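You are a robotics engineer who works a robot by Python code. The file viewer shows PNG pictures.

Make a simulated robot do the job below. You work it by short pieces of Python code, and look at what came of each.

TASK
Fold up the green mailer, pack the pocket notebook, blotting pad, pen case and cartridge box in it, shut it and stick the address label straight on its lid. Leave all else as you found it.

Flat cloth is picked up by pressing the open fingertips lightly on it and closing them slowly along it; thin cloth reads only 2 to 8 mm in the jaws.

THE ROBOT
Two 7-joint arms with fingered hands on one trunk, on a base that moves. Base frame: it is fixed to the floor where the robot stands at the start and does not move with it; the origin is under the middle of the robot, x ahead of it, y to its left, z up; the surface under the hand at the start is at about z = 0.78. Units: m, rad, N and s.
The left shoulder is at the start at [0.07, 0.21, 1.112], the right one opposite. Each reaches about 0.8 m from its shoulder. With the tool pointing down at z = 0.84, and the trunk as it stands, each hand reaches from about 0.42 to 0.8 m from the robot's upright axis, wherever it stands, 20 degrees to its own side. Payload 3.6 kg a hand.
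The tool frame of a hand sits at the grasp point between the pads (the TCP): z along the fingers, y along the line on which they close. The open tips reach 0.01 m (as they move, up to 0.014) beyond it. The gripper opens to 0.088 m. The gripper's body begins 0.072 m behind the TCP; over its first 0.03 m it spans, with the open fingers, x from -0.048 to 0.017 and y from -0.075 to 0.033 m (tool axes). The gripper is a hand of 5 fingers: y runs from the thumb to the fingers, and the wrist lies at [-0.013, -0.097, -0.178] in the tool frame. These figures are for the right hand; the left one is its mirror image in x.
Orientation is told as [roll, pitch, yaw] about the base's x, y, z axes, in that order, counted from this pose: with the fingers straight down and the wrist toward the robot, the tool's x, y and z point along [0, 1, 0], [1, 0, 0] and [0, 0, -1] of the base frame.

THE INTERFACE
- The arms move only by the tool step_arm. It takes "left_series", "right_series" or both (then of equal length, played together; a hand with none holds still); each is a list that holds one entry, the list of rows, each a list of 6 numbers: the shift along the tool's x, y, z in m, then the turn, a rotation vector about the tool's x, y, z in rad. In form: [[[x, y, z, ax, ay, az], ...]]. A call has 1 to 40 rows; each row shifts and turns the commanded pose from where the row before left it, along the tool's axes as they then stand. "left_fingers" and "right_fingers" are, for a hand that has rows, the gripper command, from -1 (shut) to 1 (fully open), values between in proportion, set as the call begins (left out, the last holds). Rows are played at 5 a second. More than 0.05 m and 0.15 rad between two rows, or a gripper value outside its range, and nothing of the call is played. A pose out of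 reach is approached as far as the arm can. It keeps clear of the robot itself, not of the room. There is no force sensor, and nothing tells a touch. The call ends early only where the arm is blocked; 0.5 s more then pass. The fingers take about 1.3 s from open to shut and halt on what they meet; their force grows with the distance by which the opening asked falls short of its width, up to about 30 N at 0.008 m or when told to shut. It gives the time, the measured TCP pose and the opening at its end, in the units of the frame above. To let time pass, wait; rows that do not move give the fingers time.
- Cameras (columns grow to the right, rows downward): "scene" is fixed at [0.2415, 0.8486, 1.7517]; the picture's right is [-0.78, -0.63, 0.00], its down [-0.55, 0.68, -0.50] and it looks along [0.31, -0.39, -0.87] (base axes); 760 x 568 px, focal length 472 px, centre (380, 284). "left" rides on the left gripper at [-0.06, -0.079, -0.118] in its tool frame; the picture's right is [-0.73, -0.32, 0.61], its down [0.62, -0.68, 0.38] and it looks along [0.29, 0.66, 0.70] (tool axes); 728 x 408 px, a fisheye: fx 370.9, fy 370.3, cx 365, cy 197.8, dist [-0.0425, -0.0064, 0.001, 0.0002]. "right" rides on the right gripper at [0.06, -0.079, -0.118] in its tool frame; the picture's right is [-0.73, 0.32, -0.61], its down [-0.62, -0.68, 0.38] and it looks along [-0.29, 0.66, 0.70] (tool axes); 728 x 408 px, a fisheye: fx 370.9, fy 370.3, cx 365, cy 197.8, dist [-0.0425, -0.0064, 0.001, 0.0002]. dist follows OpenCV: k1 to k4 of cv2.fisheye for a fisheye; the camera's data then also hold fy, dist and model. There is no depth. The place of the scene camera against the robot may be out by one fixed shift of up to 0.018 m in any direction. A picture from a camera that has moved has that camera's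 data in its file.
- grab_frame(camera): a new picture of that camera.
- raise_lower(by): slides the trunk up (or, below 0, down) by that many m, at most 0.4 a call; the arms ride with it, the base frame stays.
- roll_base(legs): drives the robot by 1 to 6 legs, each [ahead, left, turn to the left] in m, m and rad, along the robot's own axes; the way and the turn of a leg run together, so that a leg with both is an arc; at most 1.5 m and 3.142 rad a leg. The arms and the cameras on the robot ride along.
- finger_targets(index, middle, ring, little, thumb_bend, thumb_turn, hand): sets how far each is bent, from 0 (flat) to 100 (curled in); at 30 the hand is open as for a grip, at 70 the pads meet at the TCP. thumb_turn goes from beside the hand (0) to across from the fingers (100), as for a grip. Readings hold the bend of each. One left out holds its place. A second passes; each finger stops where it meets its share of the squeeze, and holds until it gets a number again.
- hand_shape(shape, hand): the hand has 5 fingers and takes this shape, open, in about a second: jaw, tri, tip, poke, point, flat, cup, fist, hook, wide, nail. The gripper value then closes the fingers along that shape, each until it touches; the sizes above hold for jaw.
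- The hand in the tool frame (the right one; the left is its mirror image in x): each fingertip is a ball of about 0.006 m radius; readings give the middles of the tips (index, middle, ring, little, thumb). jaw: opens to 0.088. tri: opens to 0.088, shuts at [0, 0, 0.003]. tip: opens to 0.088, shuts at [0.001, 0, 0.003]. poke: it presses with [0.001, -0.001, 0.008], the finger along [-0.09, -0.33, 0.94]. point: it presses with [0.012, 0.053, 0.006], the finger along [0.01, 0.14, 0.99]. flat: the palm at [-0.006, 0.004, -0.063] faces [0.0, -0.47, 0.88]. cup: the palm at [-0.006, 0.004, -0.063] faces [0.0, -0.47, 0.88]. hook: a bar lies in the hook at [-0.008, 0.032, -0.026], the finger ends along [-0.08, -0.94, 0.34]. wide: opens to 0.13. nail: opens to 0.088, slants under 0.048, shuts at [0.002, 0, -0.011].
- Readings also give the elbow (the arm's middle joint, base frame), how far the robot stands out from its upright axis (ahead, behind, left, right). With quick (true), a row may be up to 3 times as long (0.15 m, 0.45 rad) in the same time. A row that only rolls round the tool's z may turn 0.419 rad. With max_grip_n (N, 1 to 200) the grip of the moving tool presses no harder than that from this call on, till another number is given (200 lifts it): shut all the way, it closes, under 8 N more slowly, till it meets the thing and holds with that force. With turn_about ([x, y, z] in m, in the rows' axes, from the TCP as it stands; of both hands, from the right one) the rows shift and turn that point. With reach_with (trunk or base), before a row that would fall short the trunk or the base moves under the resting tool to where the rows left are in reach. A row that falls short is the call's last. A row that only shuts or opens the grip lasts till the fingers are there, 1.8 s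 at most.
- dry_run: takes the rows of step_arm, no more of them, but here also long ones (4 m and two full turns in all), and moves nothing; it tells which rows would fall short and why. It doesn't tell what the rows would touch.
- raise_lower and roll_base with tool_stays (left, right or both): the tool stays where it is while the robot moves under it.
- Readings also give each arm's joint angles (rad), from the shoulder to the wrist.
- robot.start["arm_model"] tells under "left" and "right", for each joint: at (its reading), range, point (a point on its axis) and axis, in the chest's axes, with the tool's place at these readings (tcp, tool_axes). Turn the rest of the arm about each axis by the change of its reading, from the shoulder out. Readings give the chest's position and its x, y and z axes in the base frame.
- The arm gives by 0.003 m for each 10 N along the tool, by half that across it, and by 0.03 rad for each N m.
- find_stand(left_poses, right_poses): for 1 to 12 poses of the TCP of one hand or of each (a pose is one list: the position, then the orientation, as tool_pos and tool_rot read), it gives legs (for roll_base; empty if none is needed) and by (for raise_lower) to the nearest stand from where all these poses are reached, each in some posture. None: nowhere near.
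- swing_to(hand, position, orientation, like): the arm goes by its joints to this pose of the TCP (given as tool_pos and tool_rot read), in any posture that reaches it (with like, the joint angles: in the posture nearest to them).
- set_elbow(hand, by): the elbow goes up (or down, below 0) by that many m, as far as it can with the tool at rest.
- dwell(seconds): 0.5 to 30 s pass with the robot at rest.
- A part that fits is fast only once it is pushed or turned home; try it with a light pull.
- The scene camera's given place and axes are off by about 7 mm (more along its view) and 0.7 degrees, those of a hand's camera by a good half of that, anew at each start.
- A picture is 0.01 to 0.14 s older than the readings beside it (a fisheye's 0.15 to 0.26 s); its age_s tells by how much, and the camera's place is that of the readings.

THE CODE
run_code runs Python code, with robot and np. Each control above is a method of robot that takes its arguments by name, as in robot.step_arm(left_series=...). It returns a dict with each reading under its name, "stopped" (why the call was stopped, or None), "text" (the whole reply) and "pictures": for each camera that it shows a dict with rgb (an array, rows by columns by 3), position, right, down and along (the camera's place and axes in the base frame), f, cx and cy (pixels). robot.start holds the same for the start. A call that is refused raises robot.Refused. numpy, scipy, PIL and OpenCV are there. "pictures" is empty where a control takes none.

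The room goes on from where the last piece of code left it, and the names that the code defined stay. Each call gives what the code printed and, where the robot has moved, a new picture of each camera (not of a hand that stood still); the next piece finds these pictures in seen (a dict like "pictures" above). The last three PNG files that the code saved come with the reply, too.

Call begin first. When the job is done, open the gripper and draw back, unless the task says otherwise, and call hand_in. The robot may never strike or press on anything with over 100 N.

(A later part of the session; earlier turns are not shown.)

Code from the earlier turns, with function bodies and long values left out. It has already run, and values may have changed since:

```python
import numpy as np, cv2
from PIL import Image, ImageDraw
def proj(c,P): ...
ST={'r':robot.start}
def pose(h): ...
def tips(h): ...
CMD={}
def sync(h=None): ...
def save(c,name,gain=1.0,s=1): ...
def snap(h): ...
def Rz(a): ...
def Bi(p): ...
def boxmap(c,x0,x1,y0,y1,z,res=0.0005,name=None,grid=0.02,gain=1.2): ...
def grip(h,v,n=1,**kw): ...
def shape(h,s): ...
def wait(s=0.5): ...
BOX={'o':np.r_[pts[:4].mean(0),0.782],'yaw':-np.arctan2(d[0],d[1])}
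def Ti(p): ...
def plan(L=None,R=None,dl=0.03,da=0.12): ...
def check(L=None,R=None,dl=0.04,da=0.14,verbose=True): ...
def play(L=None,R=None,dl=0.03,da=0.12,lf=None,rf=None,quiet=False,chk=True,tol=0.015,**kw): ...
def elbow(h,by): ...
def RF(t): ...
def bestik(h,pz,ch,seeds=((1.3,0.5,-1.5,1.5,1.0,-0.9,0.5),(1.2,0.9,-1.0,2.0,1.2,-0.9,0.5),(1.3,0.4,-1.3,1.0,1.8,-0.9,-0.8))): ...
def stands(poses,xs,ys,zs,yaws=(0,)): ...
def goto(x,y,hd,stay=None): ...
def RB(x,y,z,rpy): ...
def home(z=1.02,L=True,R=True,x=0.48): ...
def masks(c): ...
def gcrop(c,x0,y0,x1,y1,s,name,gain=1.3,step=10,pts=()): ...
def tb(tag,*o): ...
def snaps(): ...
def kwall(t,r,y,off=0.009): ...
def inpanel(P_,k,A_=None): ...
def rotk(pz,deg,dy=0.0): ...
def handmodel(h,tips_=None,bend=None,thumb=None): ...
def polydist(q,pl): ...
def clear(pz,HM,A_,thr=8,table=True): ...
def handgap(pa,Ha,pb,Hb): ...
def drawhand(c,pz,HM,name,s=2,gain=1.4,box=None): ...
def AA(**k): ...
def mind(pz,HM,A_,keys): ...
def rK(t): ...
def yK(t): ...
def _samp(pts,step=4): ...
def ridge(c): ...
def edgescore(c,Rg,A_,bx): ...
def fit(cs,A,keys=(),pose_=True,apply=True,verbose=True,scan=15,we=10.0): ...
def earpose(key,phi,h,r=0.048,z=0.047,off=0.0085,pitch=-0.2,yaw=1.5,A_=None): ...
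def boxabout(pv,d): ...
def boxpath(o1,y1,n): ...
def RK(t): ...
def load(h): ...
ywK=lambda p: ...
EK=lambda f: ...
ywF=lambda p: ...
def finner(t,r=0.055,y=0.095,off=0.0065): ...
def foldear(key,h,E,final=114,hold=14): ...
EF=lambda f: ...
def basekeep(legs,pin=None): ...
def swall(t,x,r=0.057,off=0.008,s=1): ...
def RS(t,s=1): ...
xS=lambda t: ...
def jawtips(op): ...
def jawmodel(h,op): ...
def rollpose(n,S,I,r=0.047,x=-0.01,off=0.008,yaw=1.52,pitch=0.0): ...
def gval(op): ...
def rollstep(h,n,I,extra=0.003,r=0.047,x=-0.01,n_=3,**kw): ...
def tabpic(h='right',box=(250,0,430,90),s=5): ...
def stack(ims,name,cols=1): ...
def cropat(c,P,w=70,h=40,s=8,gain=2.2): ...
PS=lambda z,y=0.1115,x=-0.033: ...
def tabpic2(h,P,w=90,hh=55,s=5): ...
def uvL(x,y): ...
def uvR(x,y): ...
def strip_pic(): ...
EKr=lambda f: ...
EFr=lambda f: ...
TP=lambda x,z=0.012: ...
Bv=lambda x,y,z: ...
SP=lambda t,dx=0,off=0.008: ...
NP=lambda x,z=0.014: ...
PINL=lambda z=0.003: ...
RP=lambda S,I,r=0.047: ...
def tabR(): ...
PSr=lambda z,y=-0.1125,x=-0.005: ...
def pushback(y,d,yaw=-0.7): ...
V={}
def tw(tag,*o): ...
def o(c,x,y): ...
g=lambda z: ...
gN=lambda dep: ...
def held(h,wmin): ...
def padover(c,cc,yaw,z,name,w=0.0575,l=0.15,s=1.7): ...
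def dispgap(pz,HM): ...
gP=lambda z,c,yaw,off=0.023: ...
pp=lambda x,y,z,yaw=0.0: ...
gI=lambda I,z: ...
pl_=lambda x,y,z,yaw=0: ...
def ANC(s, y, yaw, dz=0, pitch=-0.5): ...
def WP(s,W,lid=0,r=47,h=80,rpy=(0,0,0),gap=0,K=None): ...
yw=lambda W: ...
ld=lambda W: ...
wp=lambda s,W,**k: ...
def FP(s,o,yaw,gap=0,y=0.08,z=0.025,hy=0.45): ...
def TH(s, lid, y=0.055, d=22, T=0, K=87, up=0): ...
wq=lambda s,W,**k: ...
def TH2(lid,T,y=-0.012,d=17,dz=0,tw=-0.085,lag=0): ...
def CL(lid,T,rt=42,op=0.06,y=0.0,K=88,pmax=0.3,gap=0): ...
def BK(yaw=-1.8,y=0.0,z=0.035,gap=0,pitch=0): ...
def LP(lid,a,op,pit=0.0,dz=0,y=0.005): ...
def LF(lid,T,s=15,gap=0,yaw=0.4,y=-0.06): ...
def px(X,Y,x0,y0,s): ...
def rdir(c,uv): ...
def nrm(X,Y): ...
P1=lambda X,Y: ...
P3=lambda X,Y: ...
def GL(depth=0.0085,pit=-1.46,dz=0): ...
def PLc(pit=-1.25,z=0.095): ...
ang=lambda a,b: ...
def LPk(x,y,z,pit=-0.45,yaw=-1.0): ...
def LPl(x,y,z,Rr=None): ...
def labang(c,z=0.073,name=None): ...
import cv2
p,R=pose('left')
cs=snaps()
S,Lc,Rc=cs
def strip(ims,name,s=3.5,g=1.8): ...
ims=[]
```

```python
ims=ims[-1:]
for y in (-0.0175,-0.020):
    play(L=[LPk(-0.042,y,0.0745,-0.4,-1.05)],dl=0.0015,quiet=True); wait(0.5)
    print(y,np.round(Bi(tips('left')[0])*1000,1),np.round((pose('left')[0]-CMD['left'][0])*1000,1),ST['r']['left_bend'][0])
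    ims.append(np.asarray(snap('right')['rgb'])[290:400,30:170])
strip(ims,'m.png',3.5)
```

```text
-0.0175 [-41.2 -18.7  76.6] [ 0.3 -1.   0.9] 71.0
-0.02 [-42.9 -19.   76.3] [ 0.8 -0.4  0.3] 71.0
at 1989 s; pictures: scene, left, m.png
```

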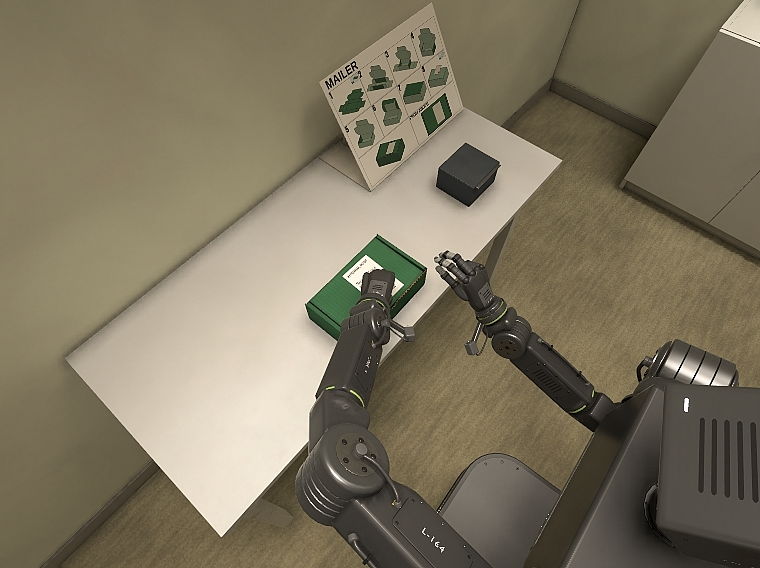

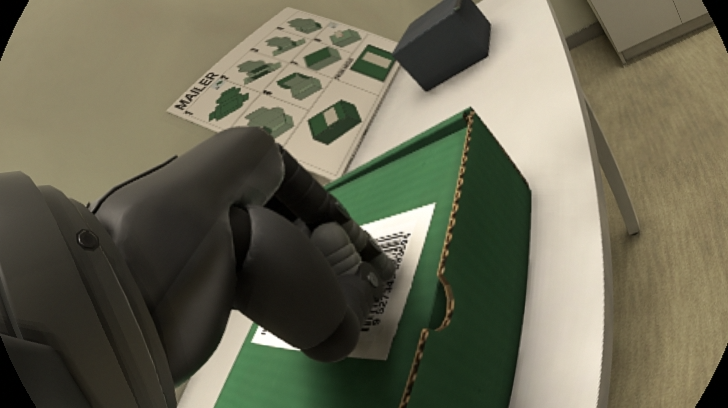

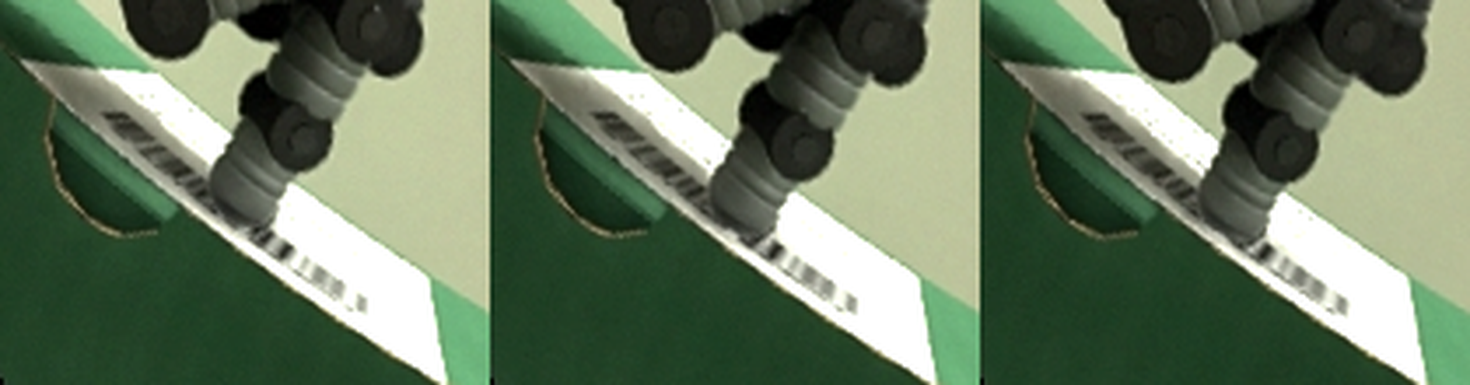

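```python
play(L=[LPk(-0.042,-0.02,0.10,-0.4,-1.05),LPk(-0.03,0.03,0.13,-0.45,-1.0)],dl=0.012)
pR,RR_=CMD['right']
play(R=[(pR+np.array([0.02,-0.07,0.02]),RR_)],dl=0.02)
goto(-0.035,0.555,0.008,stay='left')
print(ST['r']['robot x, y, heading'],pose('right')[0],ST['r']['left_joint angles'])
c0=np.array([-0.0014,-0.019]); a0=np.radians(-2.5)
def lp(u,v):
    q=c0+np.array([[np.cos(a0),-np.sin(a0)],[np.sin(a0),np.cos(a0)]])@np.array([u,v]); return q
zc=lambda x: 0.0763+(x+0.042)/0.088*0.0022
check(L=[LPk(*lp(u,v),0.074,-0.45,-0.95) for u,v in [(0,0),(0.05,-0.031),(0.05,0.031),(-0.05,0.031),(-0.05,-0.031)]])
def press(u,v,d=0.004,hold=0.6):
    x,y=lp(u,v); z=zc(x)
    play(L=[LPk(x,y,z+0.009,-0.45,-0.95)],dl=0.015,quiet=True); wait(0.5)
    play(L=[LPk(x,y,z-d,-0.45,-0.95)],dl=0.003,quiet=True); wait(hold)
    print(np.round([u*1000,v*1000]),np.round(Bi(tips('left')[0])*1000,1),np.round((pose('left')[0]-CMD['left'][0])*1000,1),ST['r']['left_bend'][0])
    play(L=[LPk(x,y,z+0.009,-0.45,-0.95)],dl=0.006,quiet=True)
press(0,0,0.004,1.0)
press(0,0,0.006,1.0)
cs=snaps(); S,Lc,Rc=cs
```

```text
left pos [0.55   0.5012 0.9142] rpy [ 0.002 -0.453 -1.029] err [-0.4 -1.8 -0.8] mm [-0.002 -0.003 -0.003] w 0.0 q [ 1.86  0.19 -2.2   1.44 -0.56 -0.04  2.54]
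right pos [0.4744 0.3162 0.9676] rpy [ 0.4  -1.47 -0.44] err [-1.7 -0.4 -0. ] mm [-0.001  0.002  0.001] w 0.0176 q [-0.15  0.23  0.18  2.13  0.56  0.13 -0.26]
 [-0.0307, 0.5625, 0.01]
[-0.0307, 0.5625, 0.01] [0.4864 0.2613 0.9675] [1.88, 0.374, -2.196, 1.602, -0.583, -0.031, 2.47]
check 12 ok
[0 0] [ -2.6 -21.1  75.2] [-0.8 -2.   1.8] 71.0
[0 0] [ -2.3 -21.1  76.8] [-0.8 -1.5  4.9] 70.0
at 2004 s; pictures: scene, right, left
```

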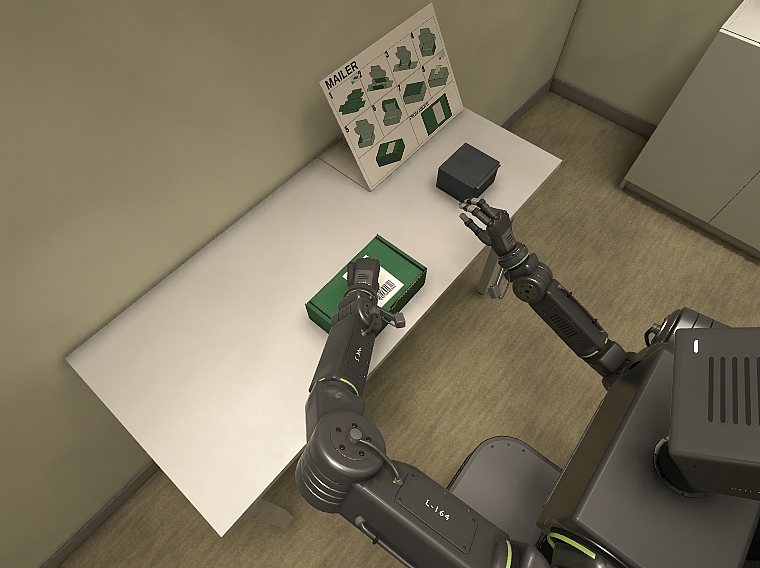

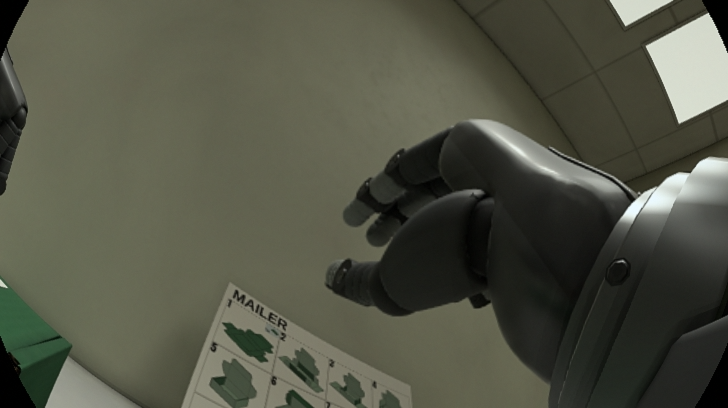

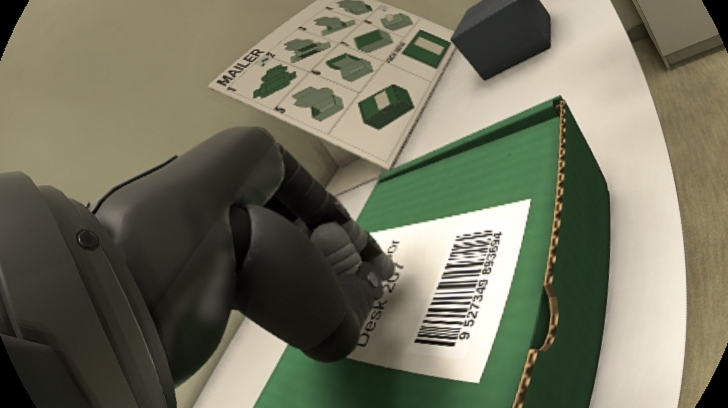

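```python
us=[0.049,0.025,0.0,-0.025,-0.049]
for i,u in enumerate(us):
    vs=[0.03,0.01,-0.01,-0.03]
    if i%2: vs=vs[::-1]
    for v in vs: press(u,v,0.0046,0.6)
play(L=[LPk(-0.03,0.0,0.12,-0.45,-1.0),LPk(0.03,0.08,0.17,-0.3,-1.1)],dl=0.015)
cs=snaps(); S,Lc,Rc=cs
print(labang(S),labang(Lc))
boxmap(S,-0.09,0.09,-0.135,0.135,0.072,res=0.0003,name='m1.png')
boxmap(Lc,-0.09,0.09,-0.135,0.135,0.072,res=0.0003,name='m2.png',gain=1.0)
```

```text
[49. 30.] [49.9  8.2 77.1] [ 0.6 -0.2  2.5] 71.0
[49. 10.] [ 48.  -10.6  76.9] [-0.3  0.1  3.5] 71.0
[ 49. -10.] [ 48.4 -33.2  77.6] [ 0.6 -1.9  3. ] 71.0
[ 49. -30.] [ 44.7 -52.3  77.3] [-1.2 -1.3  3.3] 71.0
[ 25. -30.] [ 20.9 -52.   77.6] [-1.2 -1.   3.9] 71.0
[ 25. -10.] [ 22.1 -30.7  77. ] [-0.8 -0.5  3.3] 71.0
[25. 10.] [22.5 -8.7 75.7] [-0.4  0.2  2.3] 71.0
[25. 30.] [24.8  9.4 76.3] [-0.6  0.6  2.2] 71.0
[ 0. 30.] [ 0.7  9.2 77.2] [ 0.2 -0.7  3.7] 71.0
[ 0. 10.] [-1.3 -9.7 76.1] [-0.4  0.7  2.6] 71.0
[  0. -10.] [ -4.2 -28.2  75.9] [-1.6  0.4  2.7] 71.0
[  0. -30.] [ -3.1 -46.8  77.3] [0.6 0.6 3.8] 71.0
[-25. -30.] [-26.8 -50.3  76.2] [-1.3 -1.   2.5] 70.0
[-25. -10.] [-27.8 -28.7  75.8] [-0.7 -0.9  3.7] 71.0
[-25.  10.] [-26.4  -5.5  75.2] [-0.1  2.3  3.1] 71.0
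[-25.  30.] [-26.6  14.2  75.3] [-1.2  2.1  3.2] 71.0
[-49.  30.] [-50.4  14.7  74.6] [-1.   1.5  3.1] 71.0
[-49.  10.] [-51.2  -4.5  75.3] [-0.9  2.3  3.8] 71.0
[-49. -10.] [-53.2 -26.4  77.3] [-2.   0.4  5.8] 71.0
[-49. -30.] [-53.6 -45.7  76.7] [-1.6  1.1  5.3] 71.0
left pos [0.6112 0.5523 0.9613] rpy [-0.004 -0.301 -1.128] err [-0.9  1.4  6.1] mm [-0.003  0.003 -0.004] w 0.0 q [ 1.88  0.34 -2.12  1.18 -0.35  0.52  2.18]
[ -1.38 -18.72 117.18  77.21  -2.6 ] [  0.07 -20.1  118.04  78.07  -3.03]
at 2098 s; pictures: scene, left, m1.png, m2.png
```

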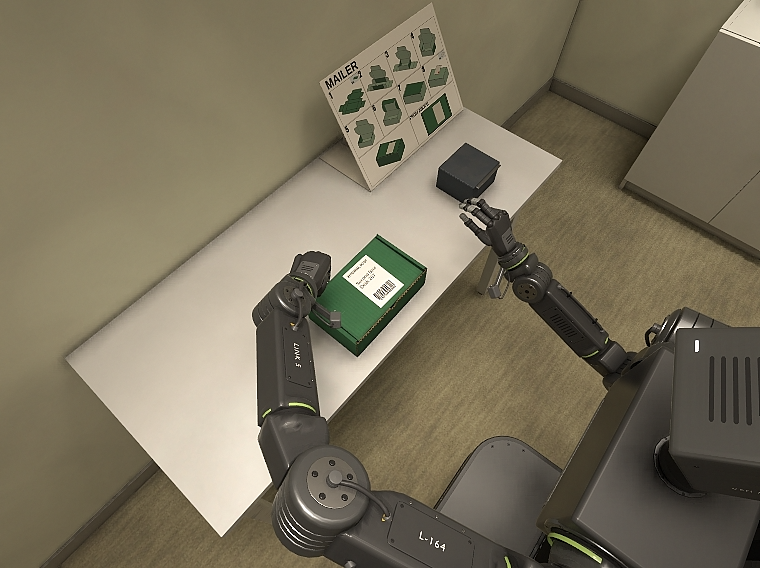

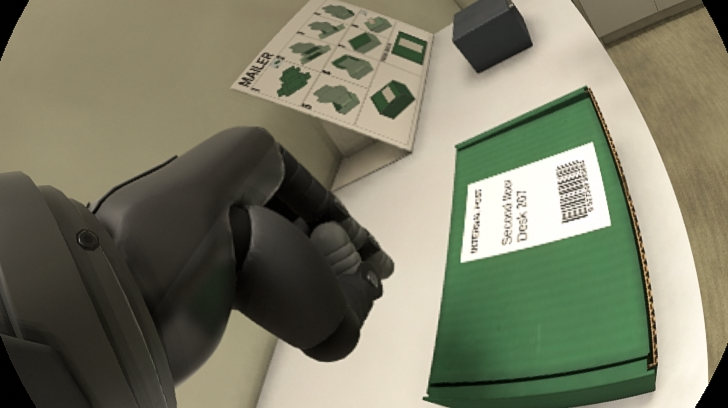

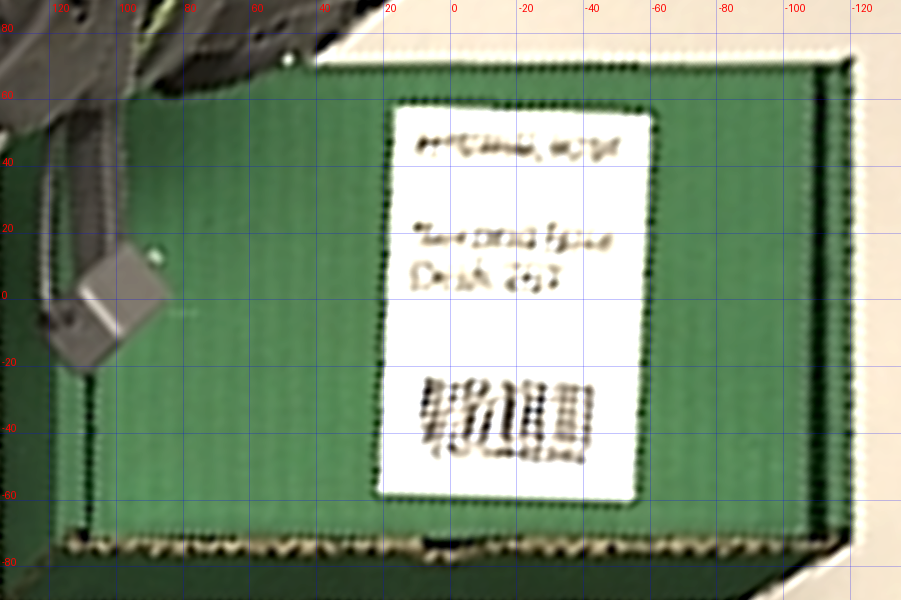

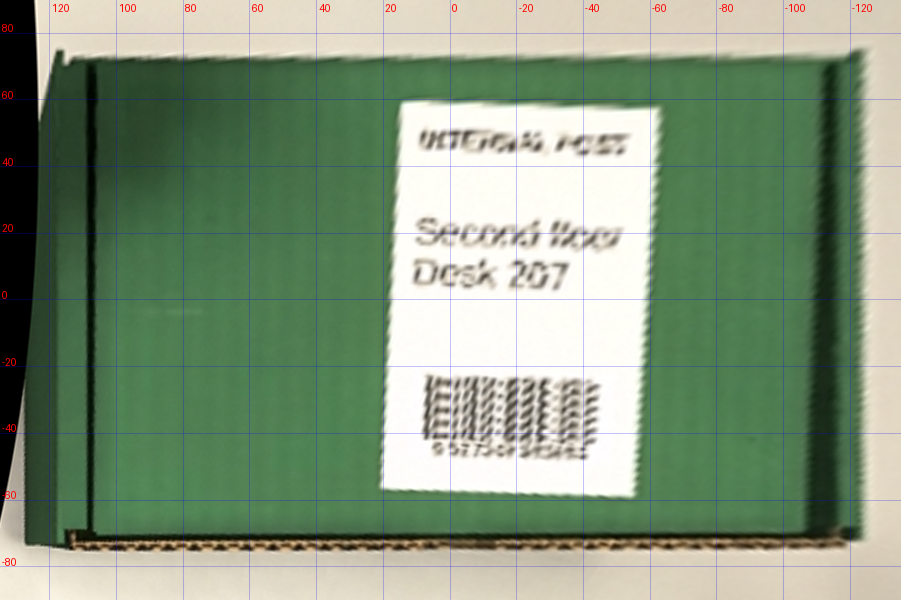

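```python
pL,RL_=CMD['left']
play(L=[(pL+np.array([-0.05,0.08,0.05]),RL_)],dl=0.02)
shape('left','jaw'); shape('right','jaw')
grip('left',1.0,max_grip_n=200); grip('right',1.0,max_grip_n=200)
goto(-0.17,0.5625,0.01)
wait(5)
cs=snaps(); S,Lc,Rc=cs
print(pose('left')[0],pose('right')[0],ST['r']['left_grip_width'],ST['r']['right_grip_width'])
print(labang(S))
gcrop(S,290,215,445,370,6.5,'s.png',1.2)
s0=robot.start['pictures']['scene']['rgb']
Image.fromarray(np.hstack([np.asarray(s0)[0:568,40:620],np.asarray(S['rgb'])[0:568,40:620]])).save('cmp.png')
save(Lc,'l.png',1.0,2)
```

```text
left pos [0.5611 0.6322 1.0112] rpy [-0.002 -0.303 -1.128] err [-1.   1.3  6. ] mm [-0.004  0.    -0.003] w 0.0 q [ 2.1   0.62 -2.2   1.51 -0.39  0.55  2.22]
 [-0.1711, 0.554, 0.014]
[0.4189 0.6321 1.0107] [0.3444 0.2615 0.9677] 0.0824 0.0834
[ -1.35 -18.77 117.06  77.3   -2.46]
at 2110 s; pictures: scene, right, left, s.png, cmp.png, l.png
```

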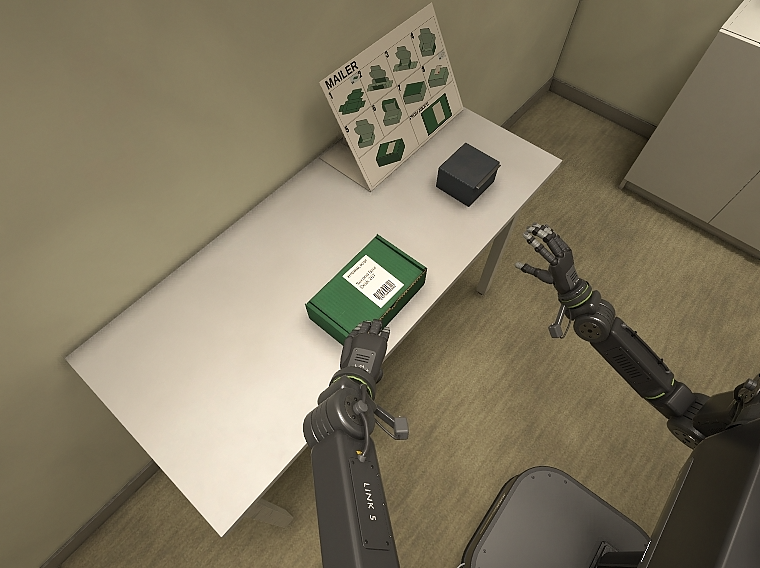

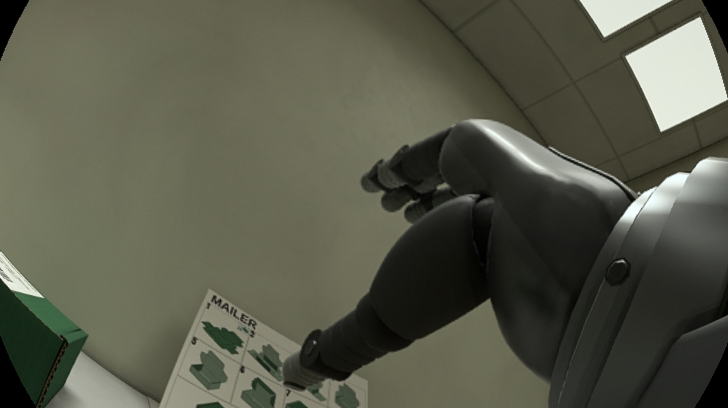

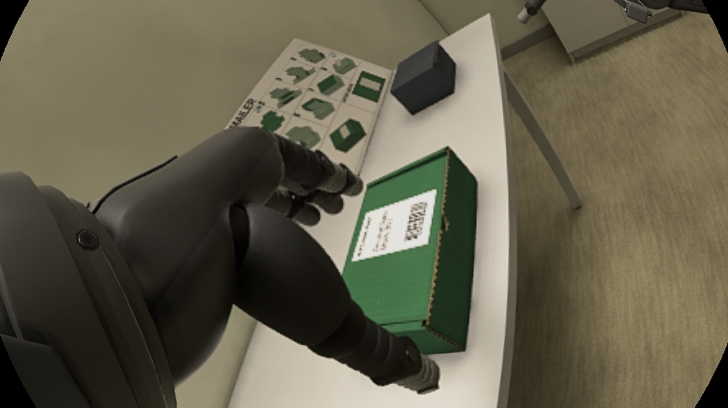

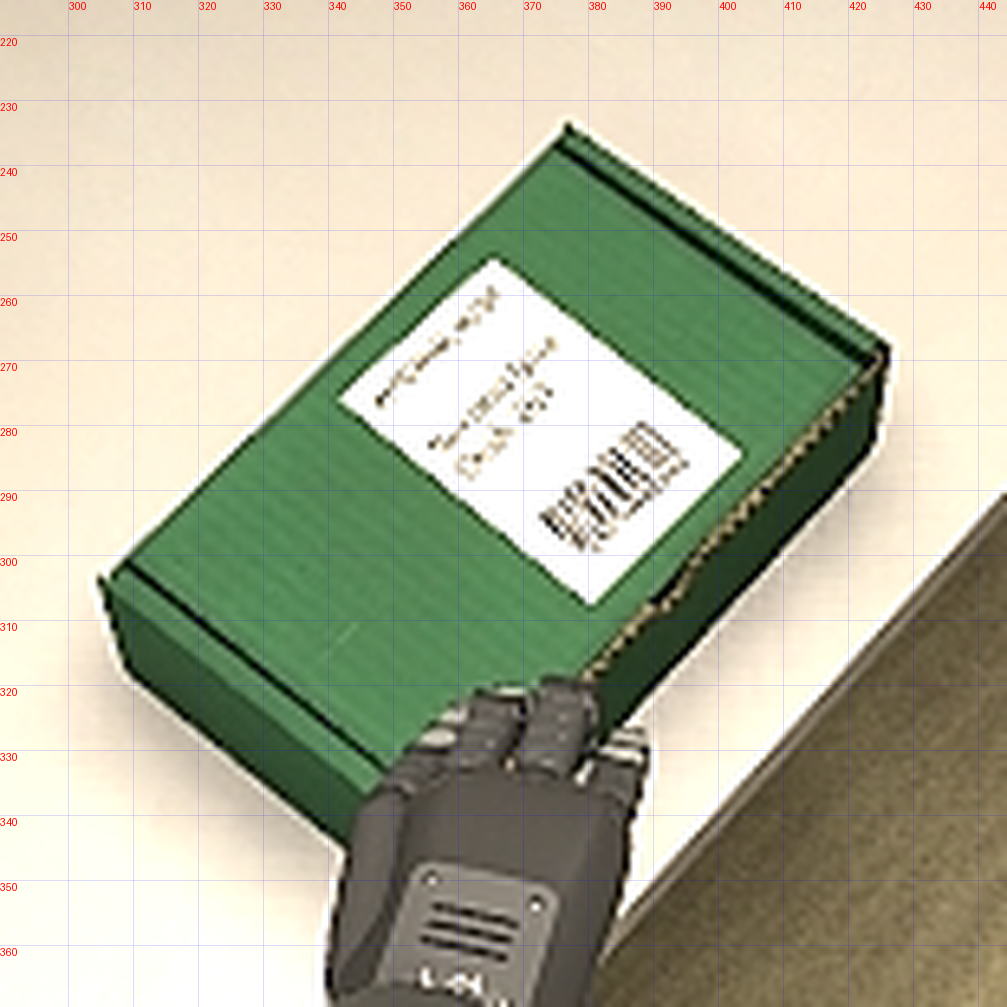

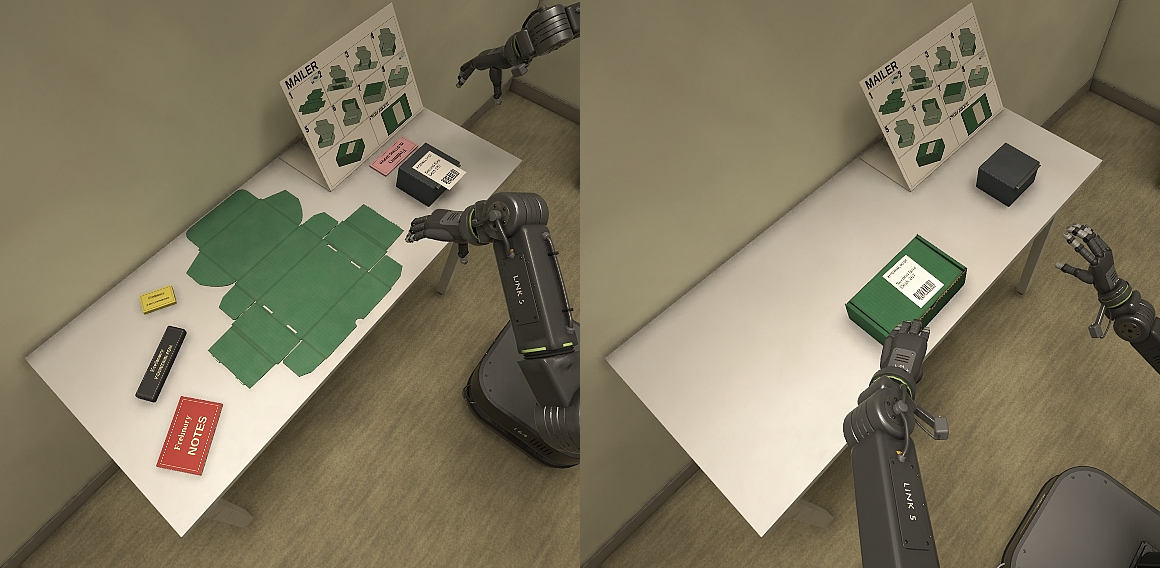

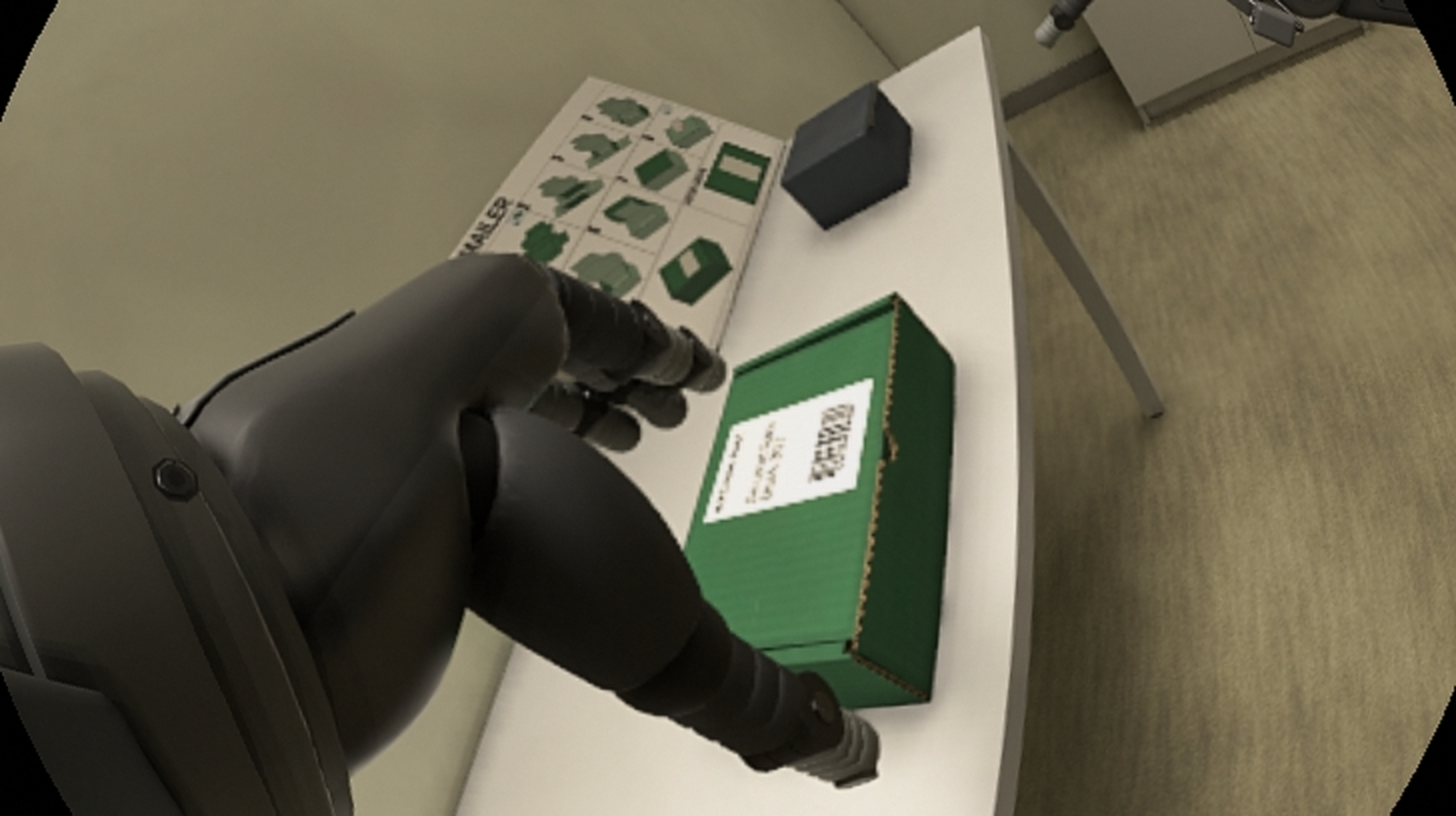

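```python
shape('left','poke')
goto(-0.035,0.56,0.01)
try: sync('left')
except TypeError: sync()
play(L=[LPk(-0.03,0.03,0.15,-0.45,-0.95),LPk(*lp(-0.049,-0.01),0.10,-0.45,-0.95)],dl=0.02)
wait(1.0)
p,R=pose('left'); print(np.round(R.T@(tips('left')[0]-p)*1000,1), np.round((p-CMD['left'][0])*1000,1))
def press2(u,v,d=0.0042):
    press(u,v,d,0.8); wait(0.5)
    e=pose('left')[0]-CMD['left'][0]; print('  free err',np.round(e*1000,1))
    if abs(e[2])>0.0025:
        try: sync('left')
        except TypeError: sync()
for u,v in [(-0.049,-0.01),(-0.049,-0.03),(-0.037,-0.02)]: press2(u,v)
play(L=[LPk(-0.05,-0.04,0.12,-0.45,-0.95),LPk(-0.03,0.16,0.22,-0.3,-1.1)],dl=0.02)
cs=snaps(); S,Lc,Rc=cs; print(labang(S))
```

```text
[-0.0357, 0.5583, 0.007]
left pos [0.5289 0.4455 0.8843] rpy [-0.002 -0.445 -0.972] err [ 0.9 -1.2 -0.7] mm [0.003 0.004 0.003] w 0.0 q [ 1.87  0.16 -2.27  1.57 -0.26 -0.23  2.3 ]
[-1.8  0.5  2.9] [ 1.4 -1.3 -0.6]
[-49. -10.] [-49.2 -27.4  75.4] [ 1.8 -1.5  1.8] 71.0
  free err [ 1.5 -2.1  0.5]
[-49. -30.] [-50.5 -50.2  75.2] [ 0.5 -2.2  2.4] 71.0
  free err [ 1.9 -2.4 -1. ]
[-37. -20.] [-36.9 -39.7  75.4] [ 2.3 -1.3  2.8] 71.0
  free err [ 1.7 -2.9 -0.8]
left pos [0.5553 0.6311 1.0049] rpy [ 0.    -0.304 -1.12 ] err [ 1.1 -1.3 -0.3] mm [-0.004 -0.002  0.006] w 0.0 q [ 2.13  0.59 -2.26  1.52 -0.29  0.5   2.16]
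[ -1.37 -18.78 117.14  77.15  -2.56]
at 2137 s; pictures: scene, right, left
```

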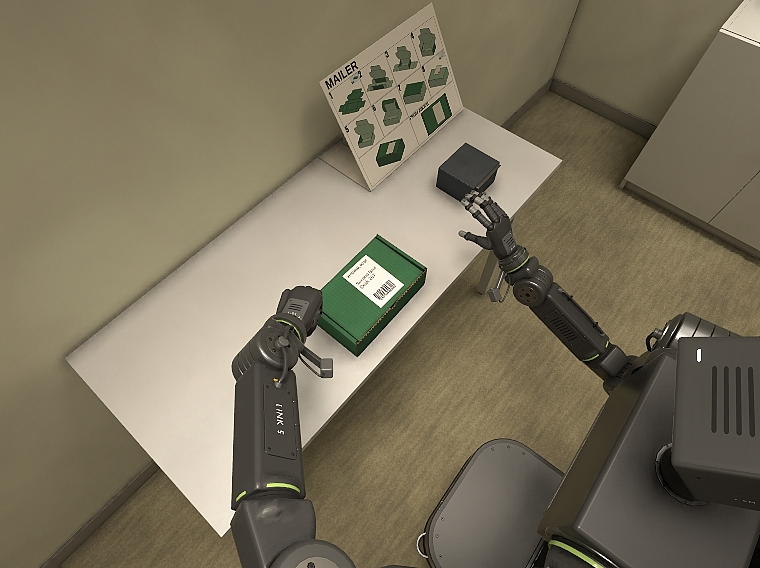

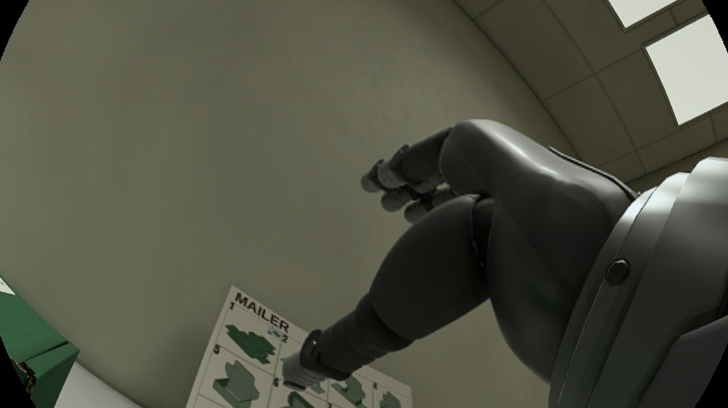

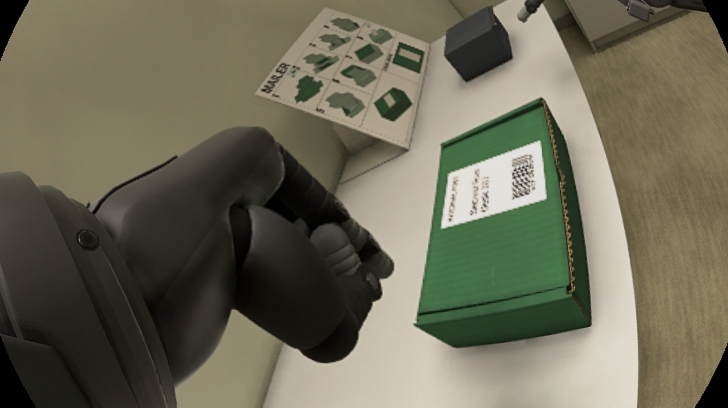

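```python
shape('left','jaw'); grip('left',1.0)
pL,RL_=CMD['left']
play(L=[(pL+np.array([-0.02,0.07,0.02]),RL_)],dl=0.02)
goto(-0.17,0.56,0.01)
wait(8)
cs=snaps(); S,Lc,Rc=cs
print(pose('left')[0],pose('right')[0],ST['r']['left_grip_width'],ST['r']['right_grip_width'])
print(labang(S))
gcrop(S,290,215,445,370,6.5,'s.png',1.2)
```

```text
left pos [0.5345 0.7011 1.0251] rpy [ 0.    -0.305 -1.12 ] err [ 0.3 -1.3 -0.1] mm [-0.005 -0.002  0.006] w 0.0811 q [ 2.22  0.77 -2.3   1.59 -0.32  0.62  2.12]
 [-0.1735, 0.5637, 0.01]
[0.4002 0.7032 1.025 ] [0.3485 0.2683 0.9687] 0.0811 0.0834
[ -1.36 -18.77 117.09  77.27  -2.49]
at 2151 s; pictures: scene, right, left, s.png
```

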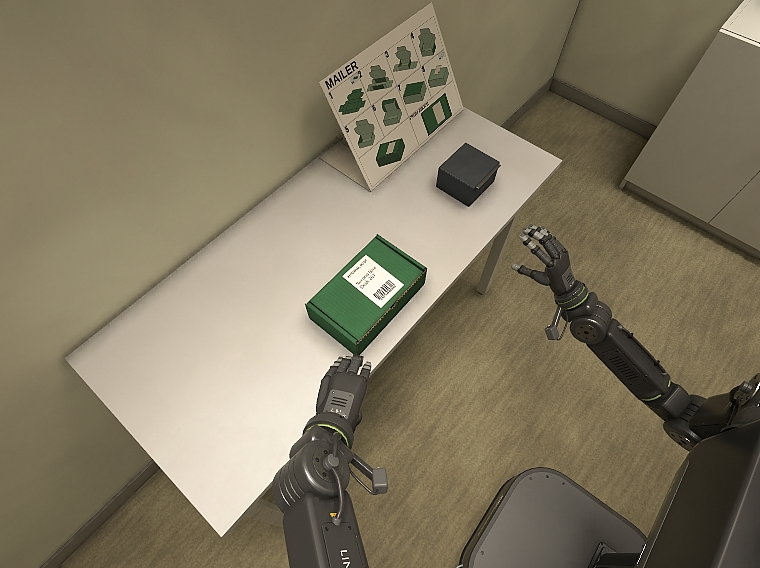

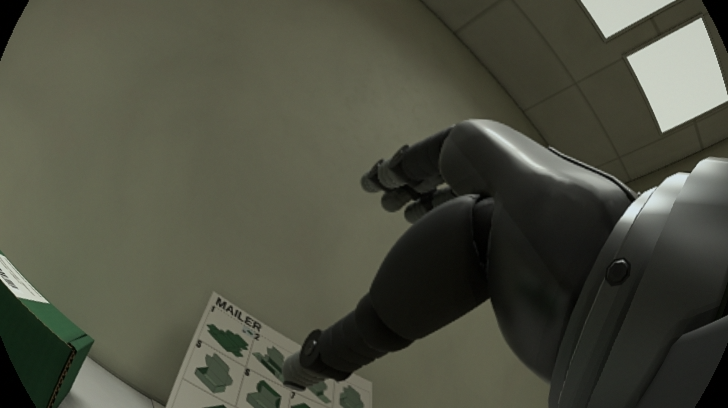

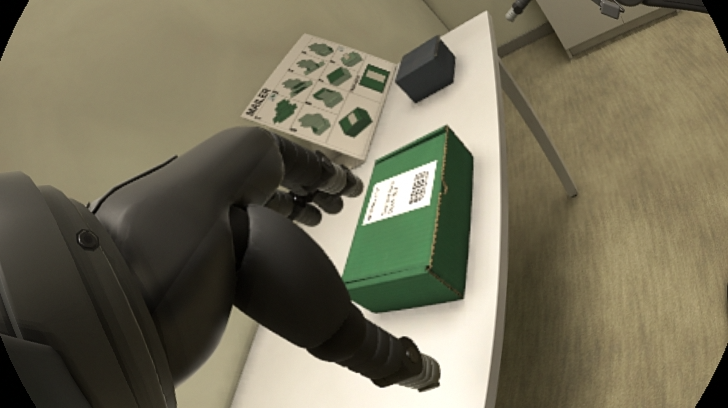

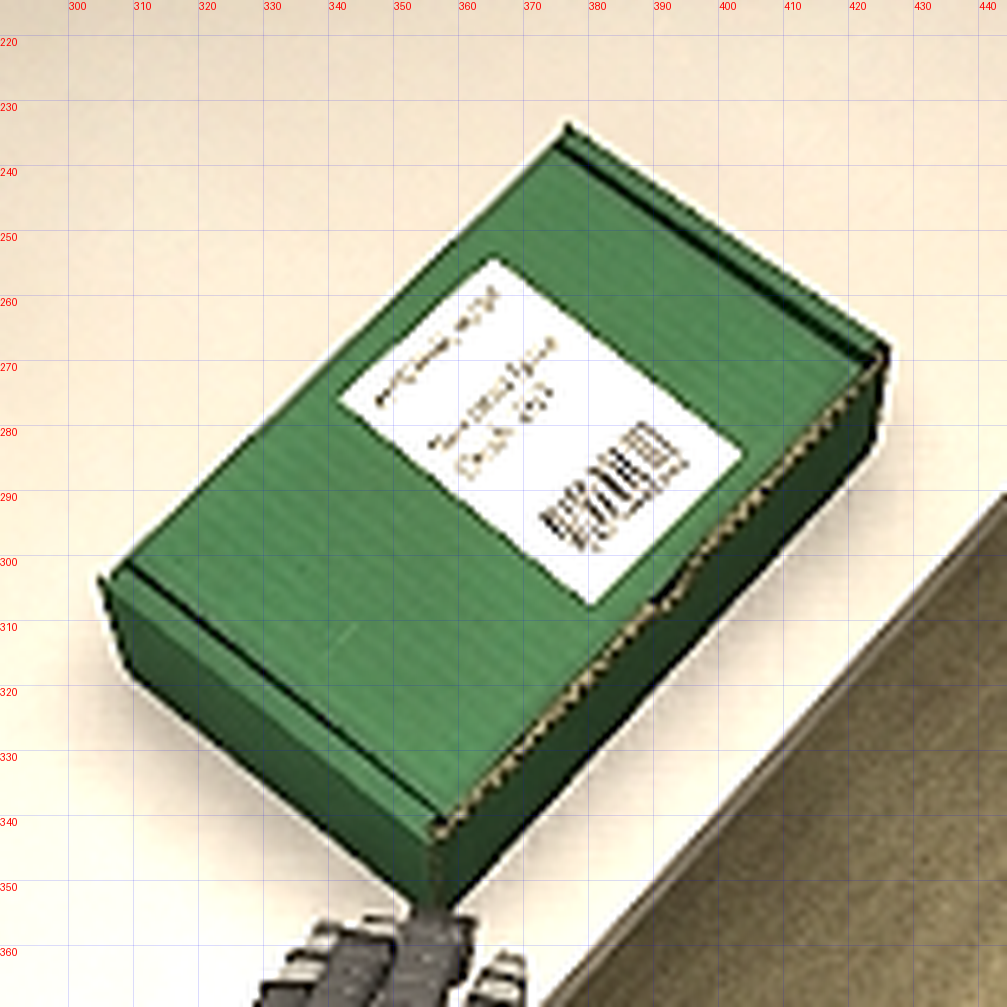

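Request:
hand_in()

```text
Handed in.
```

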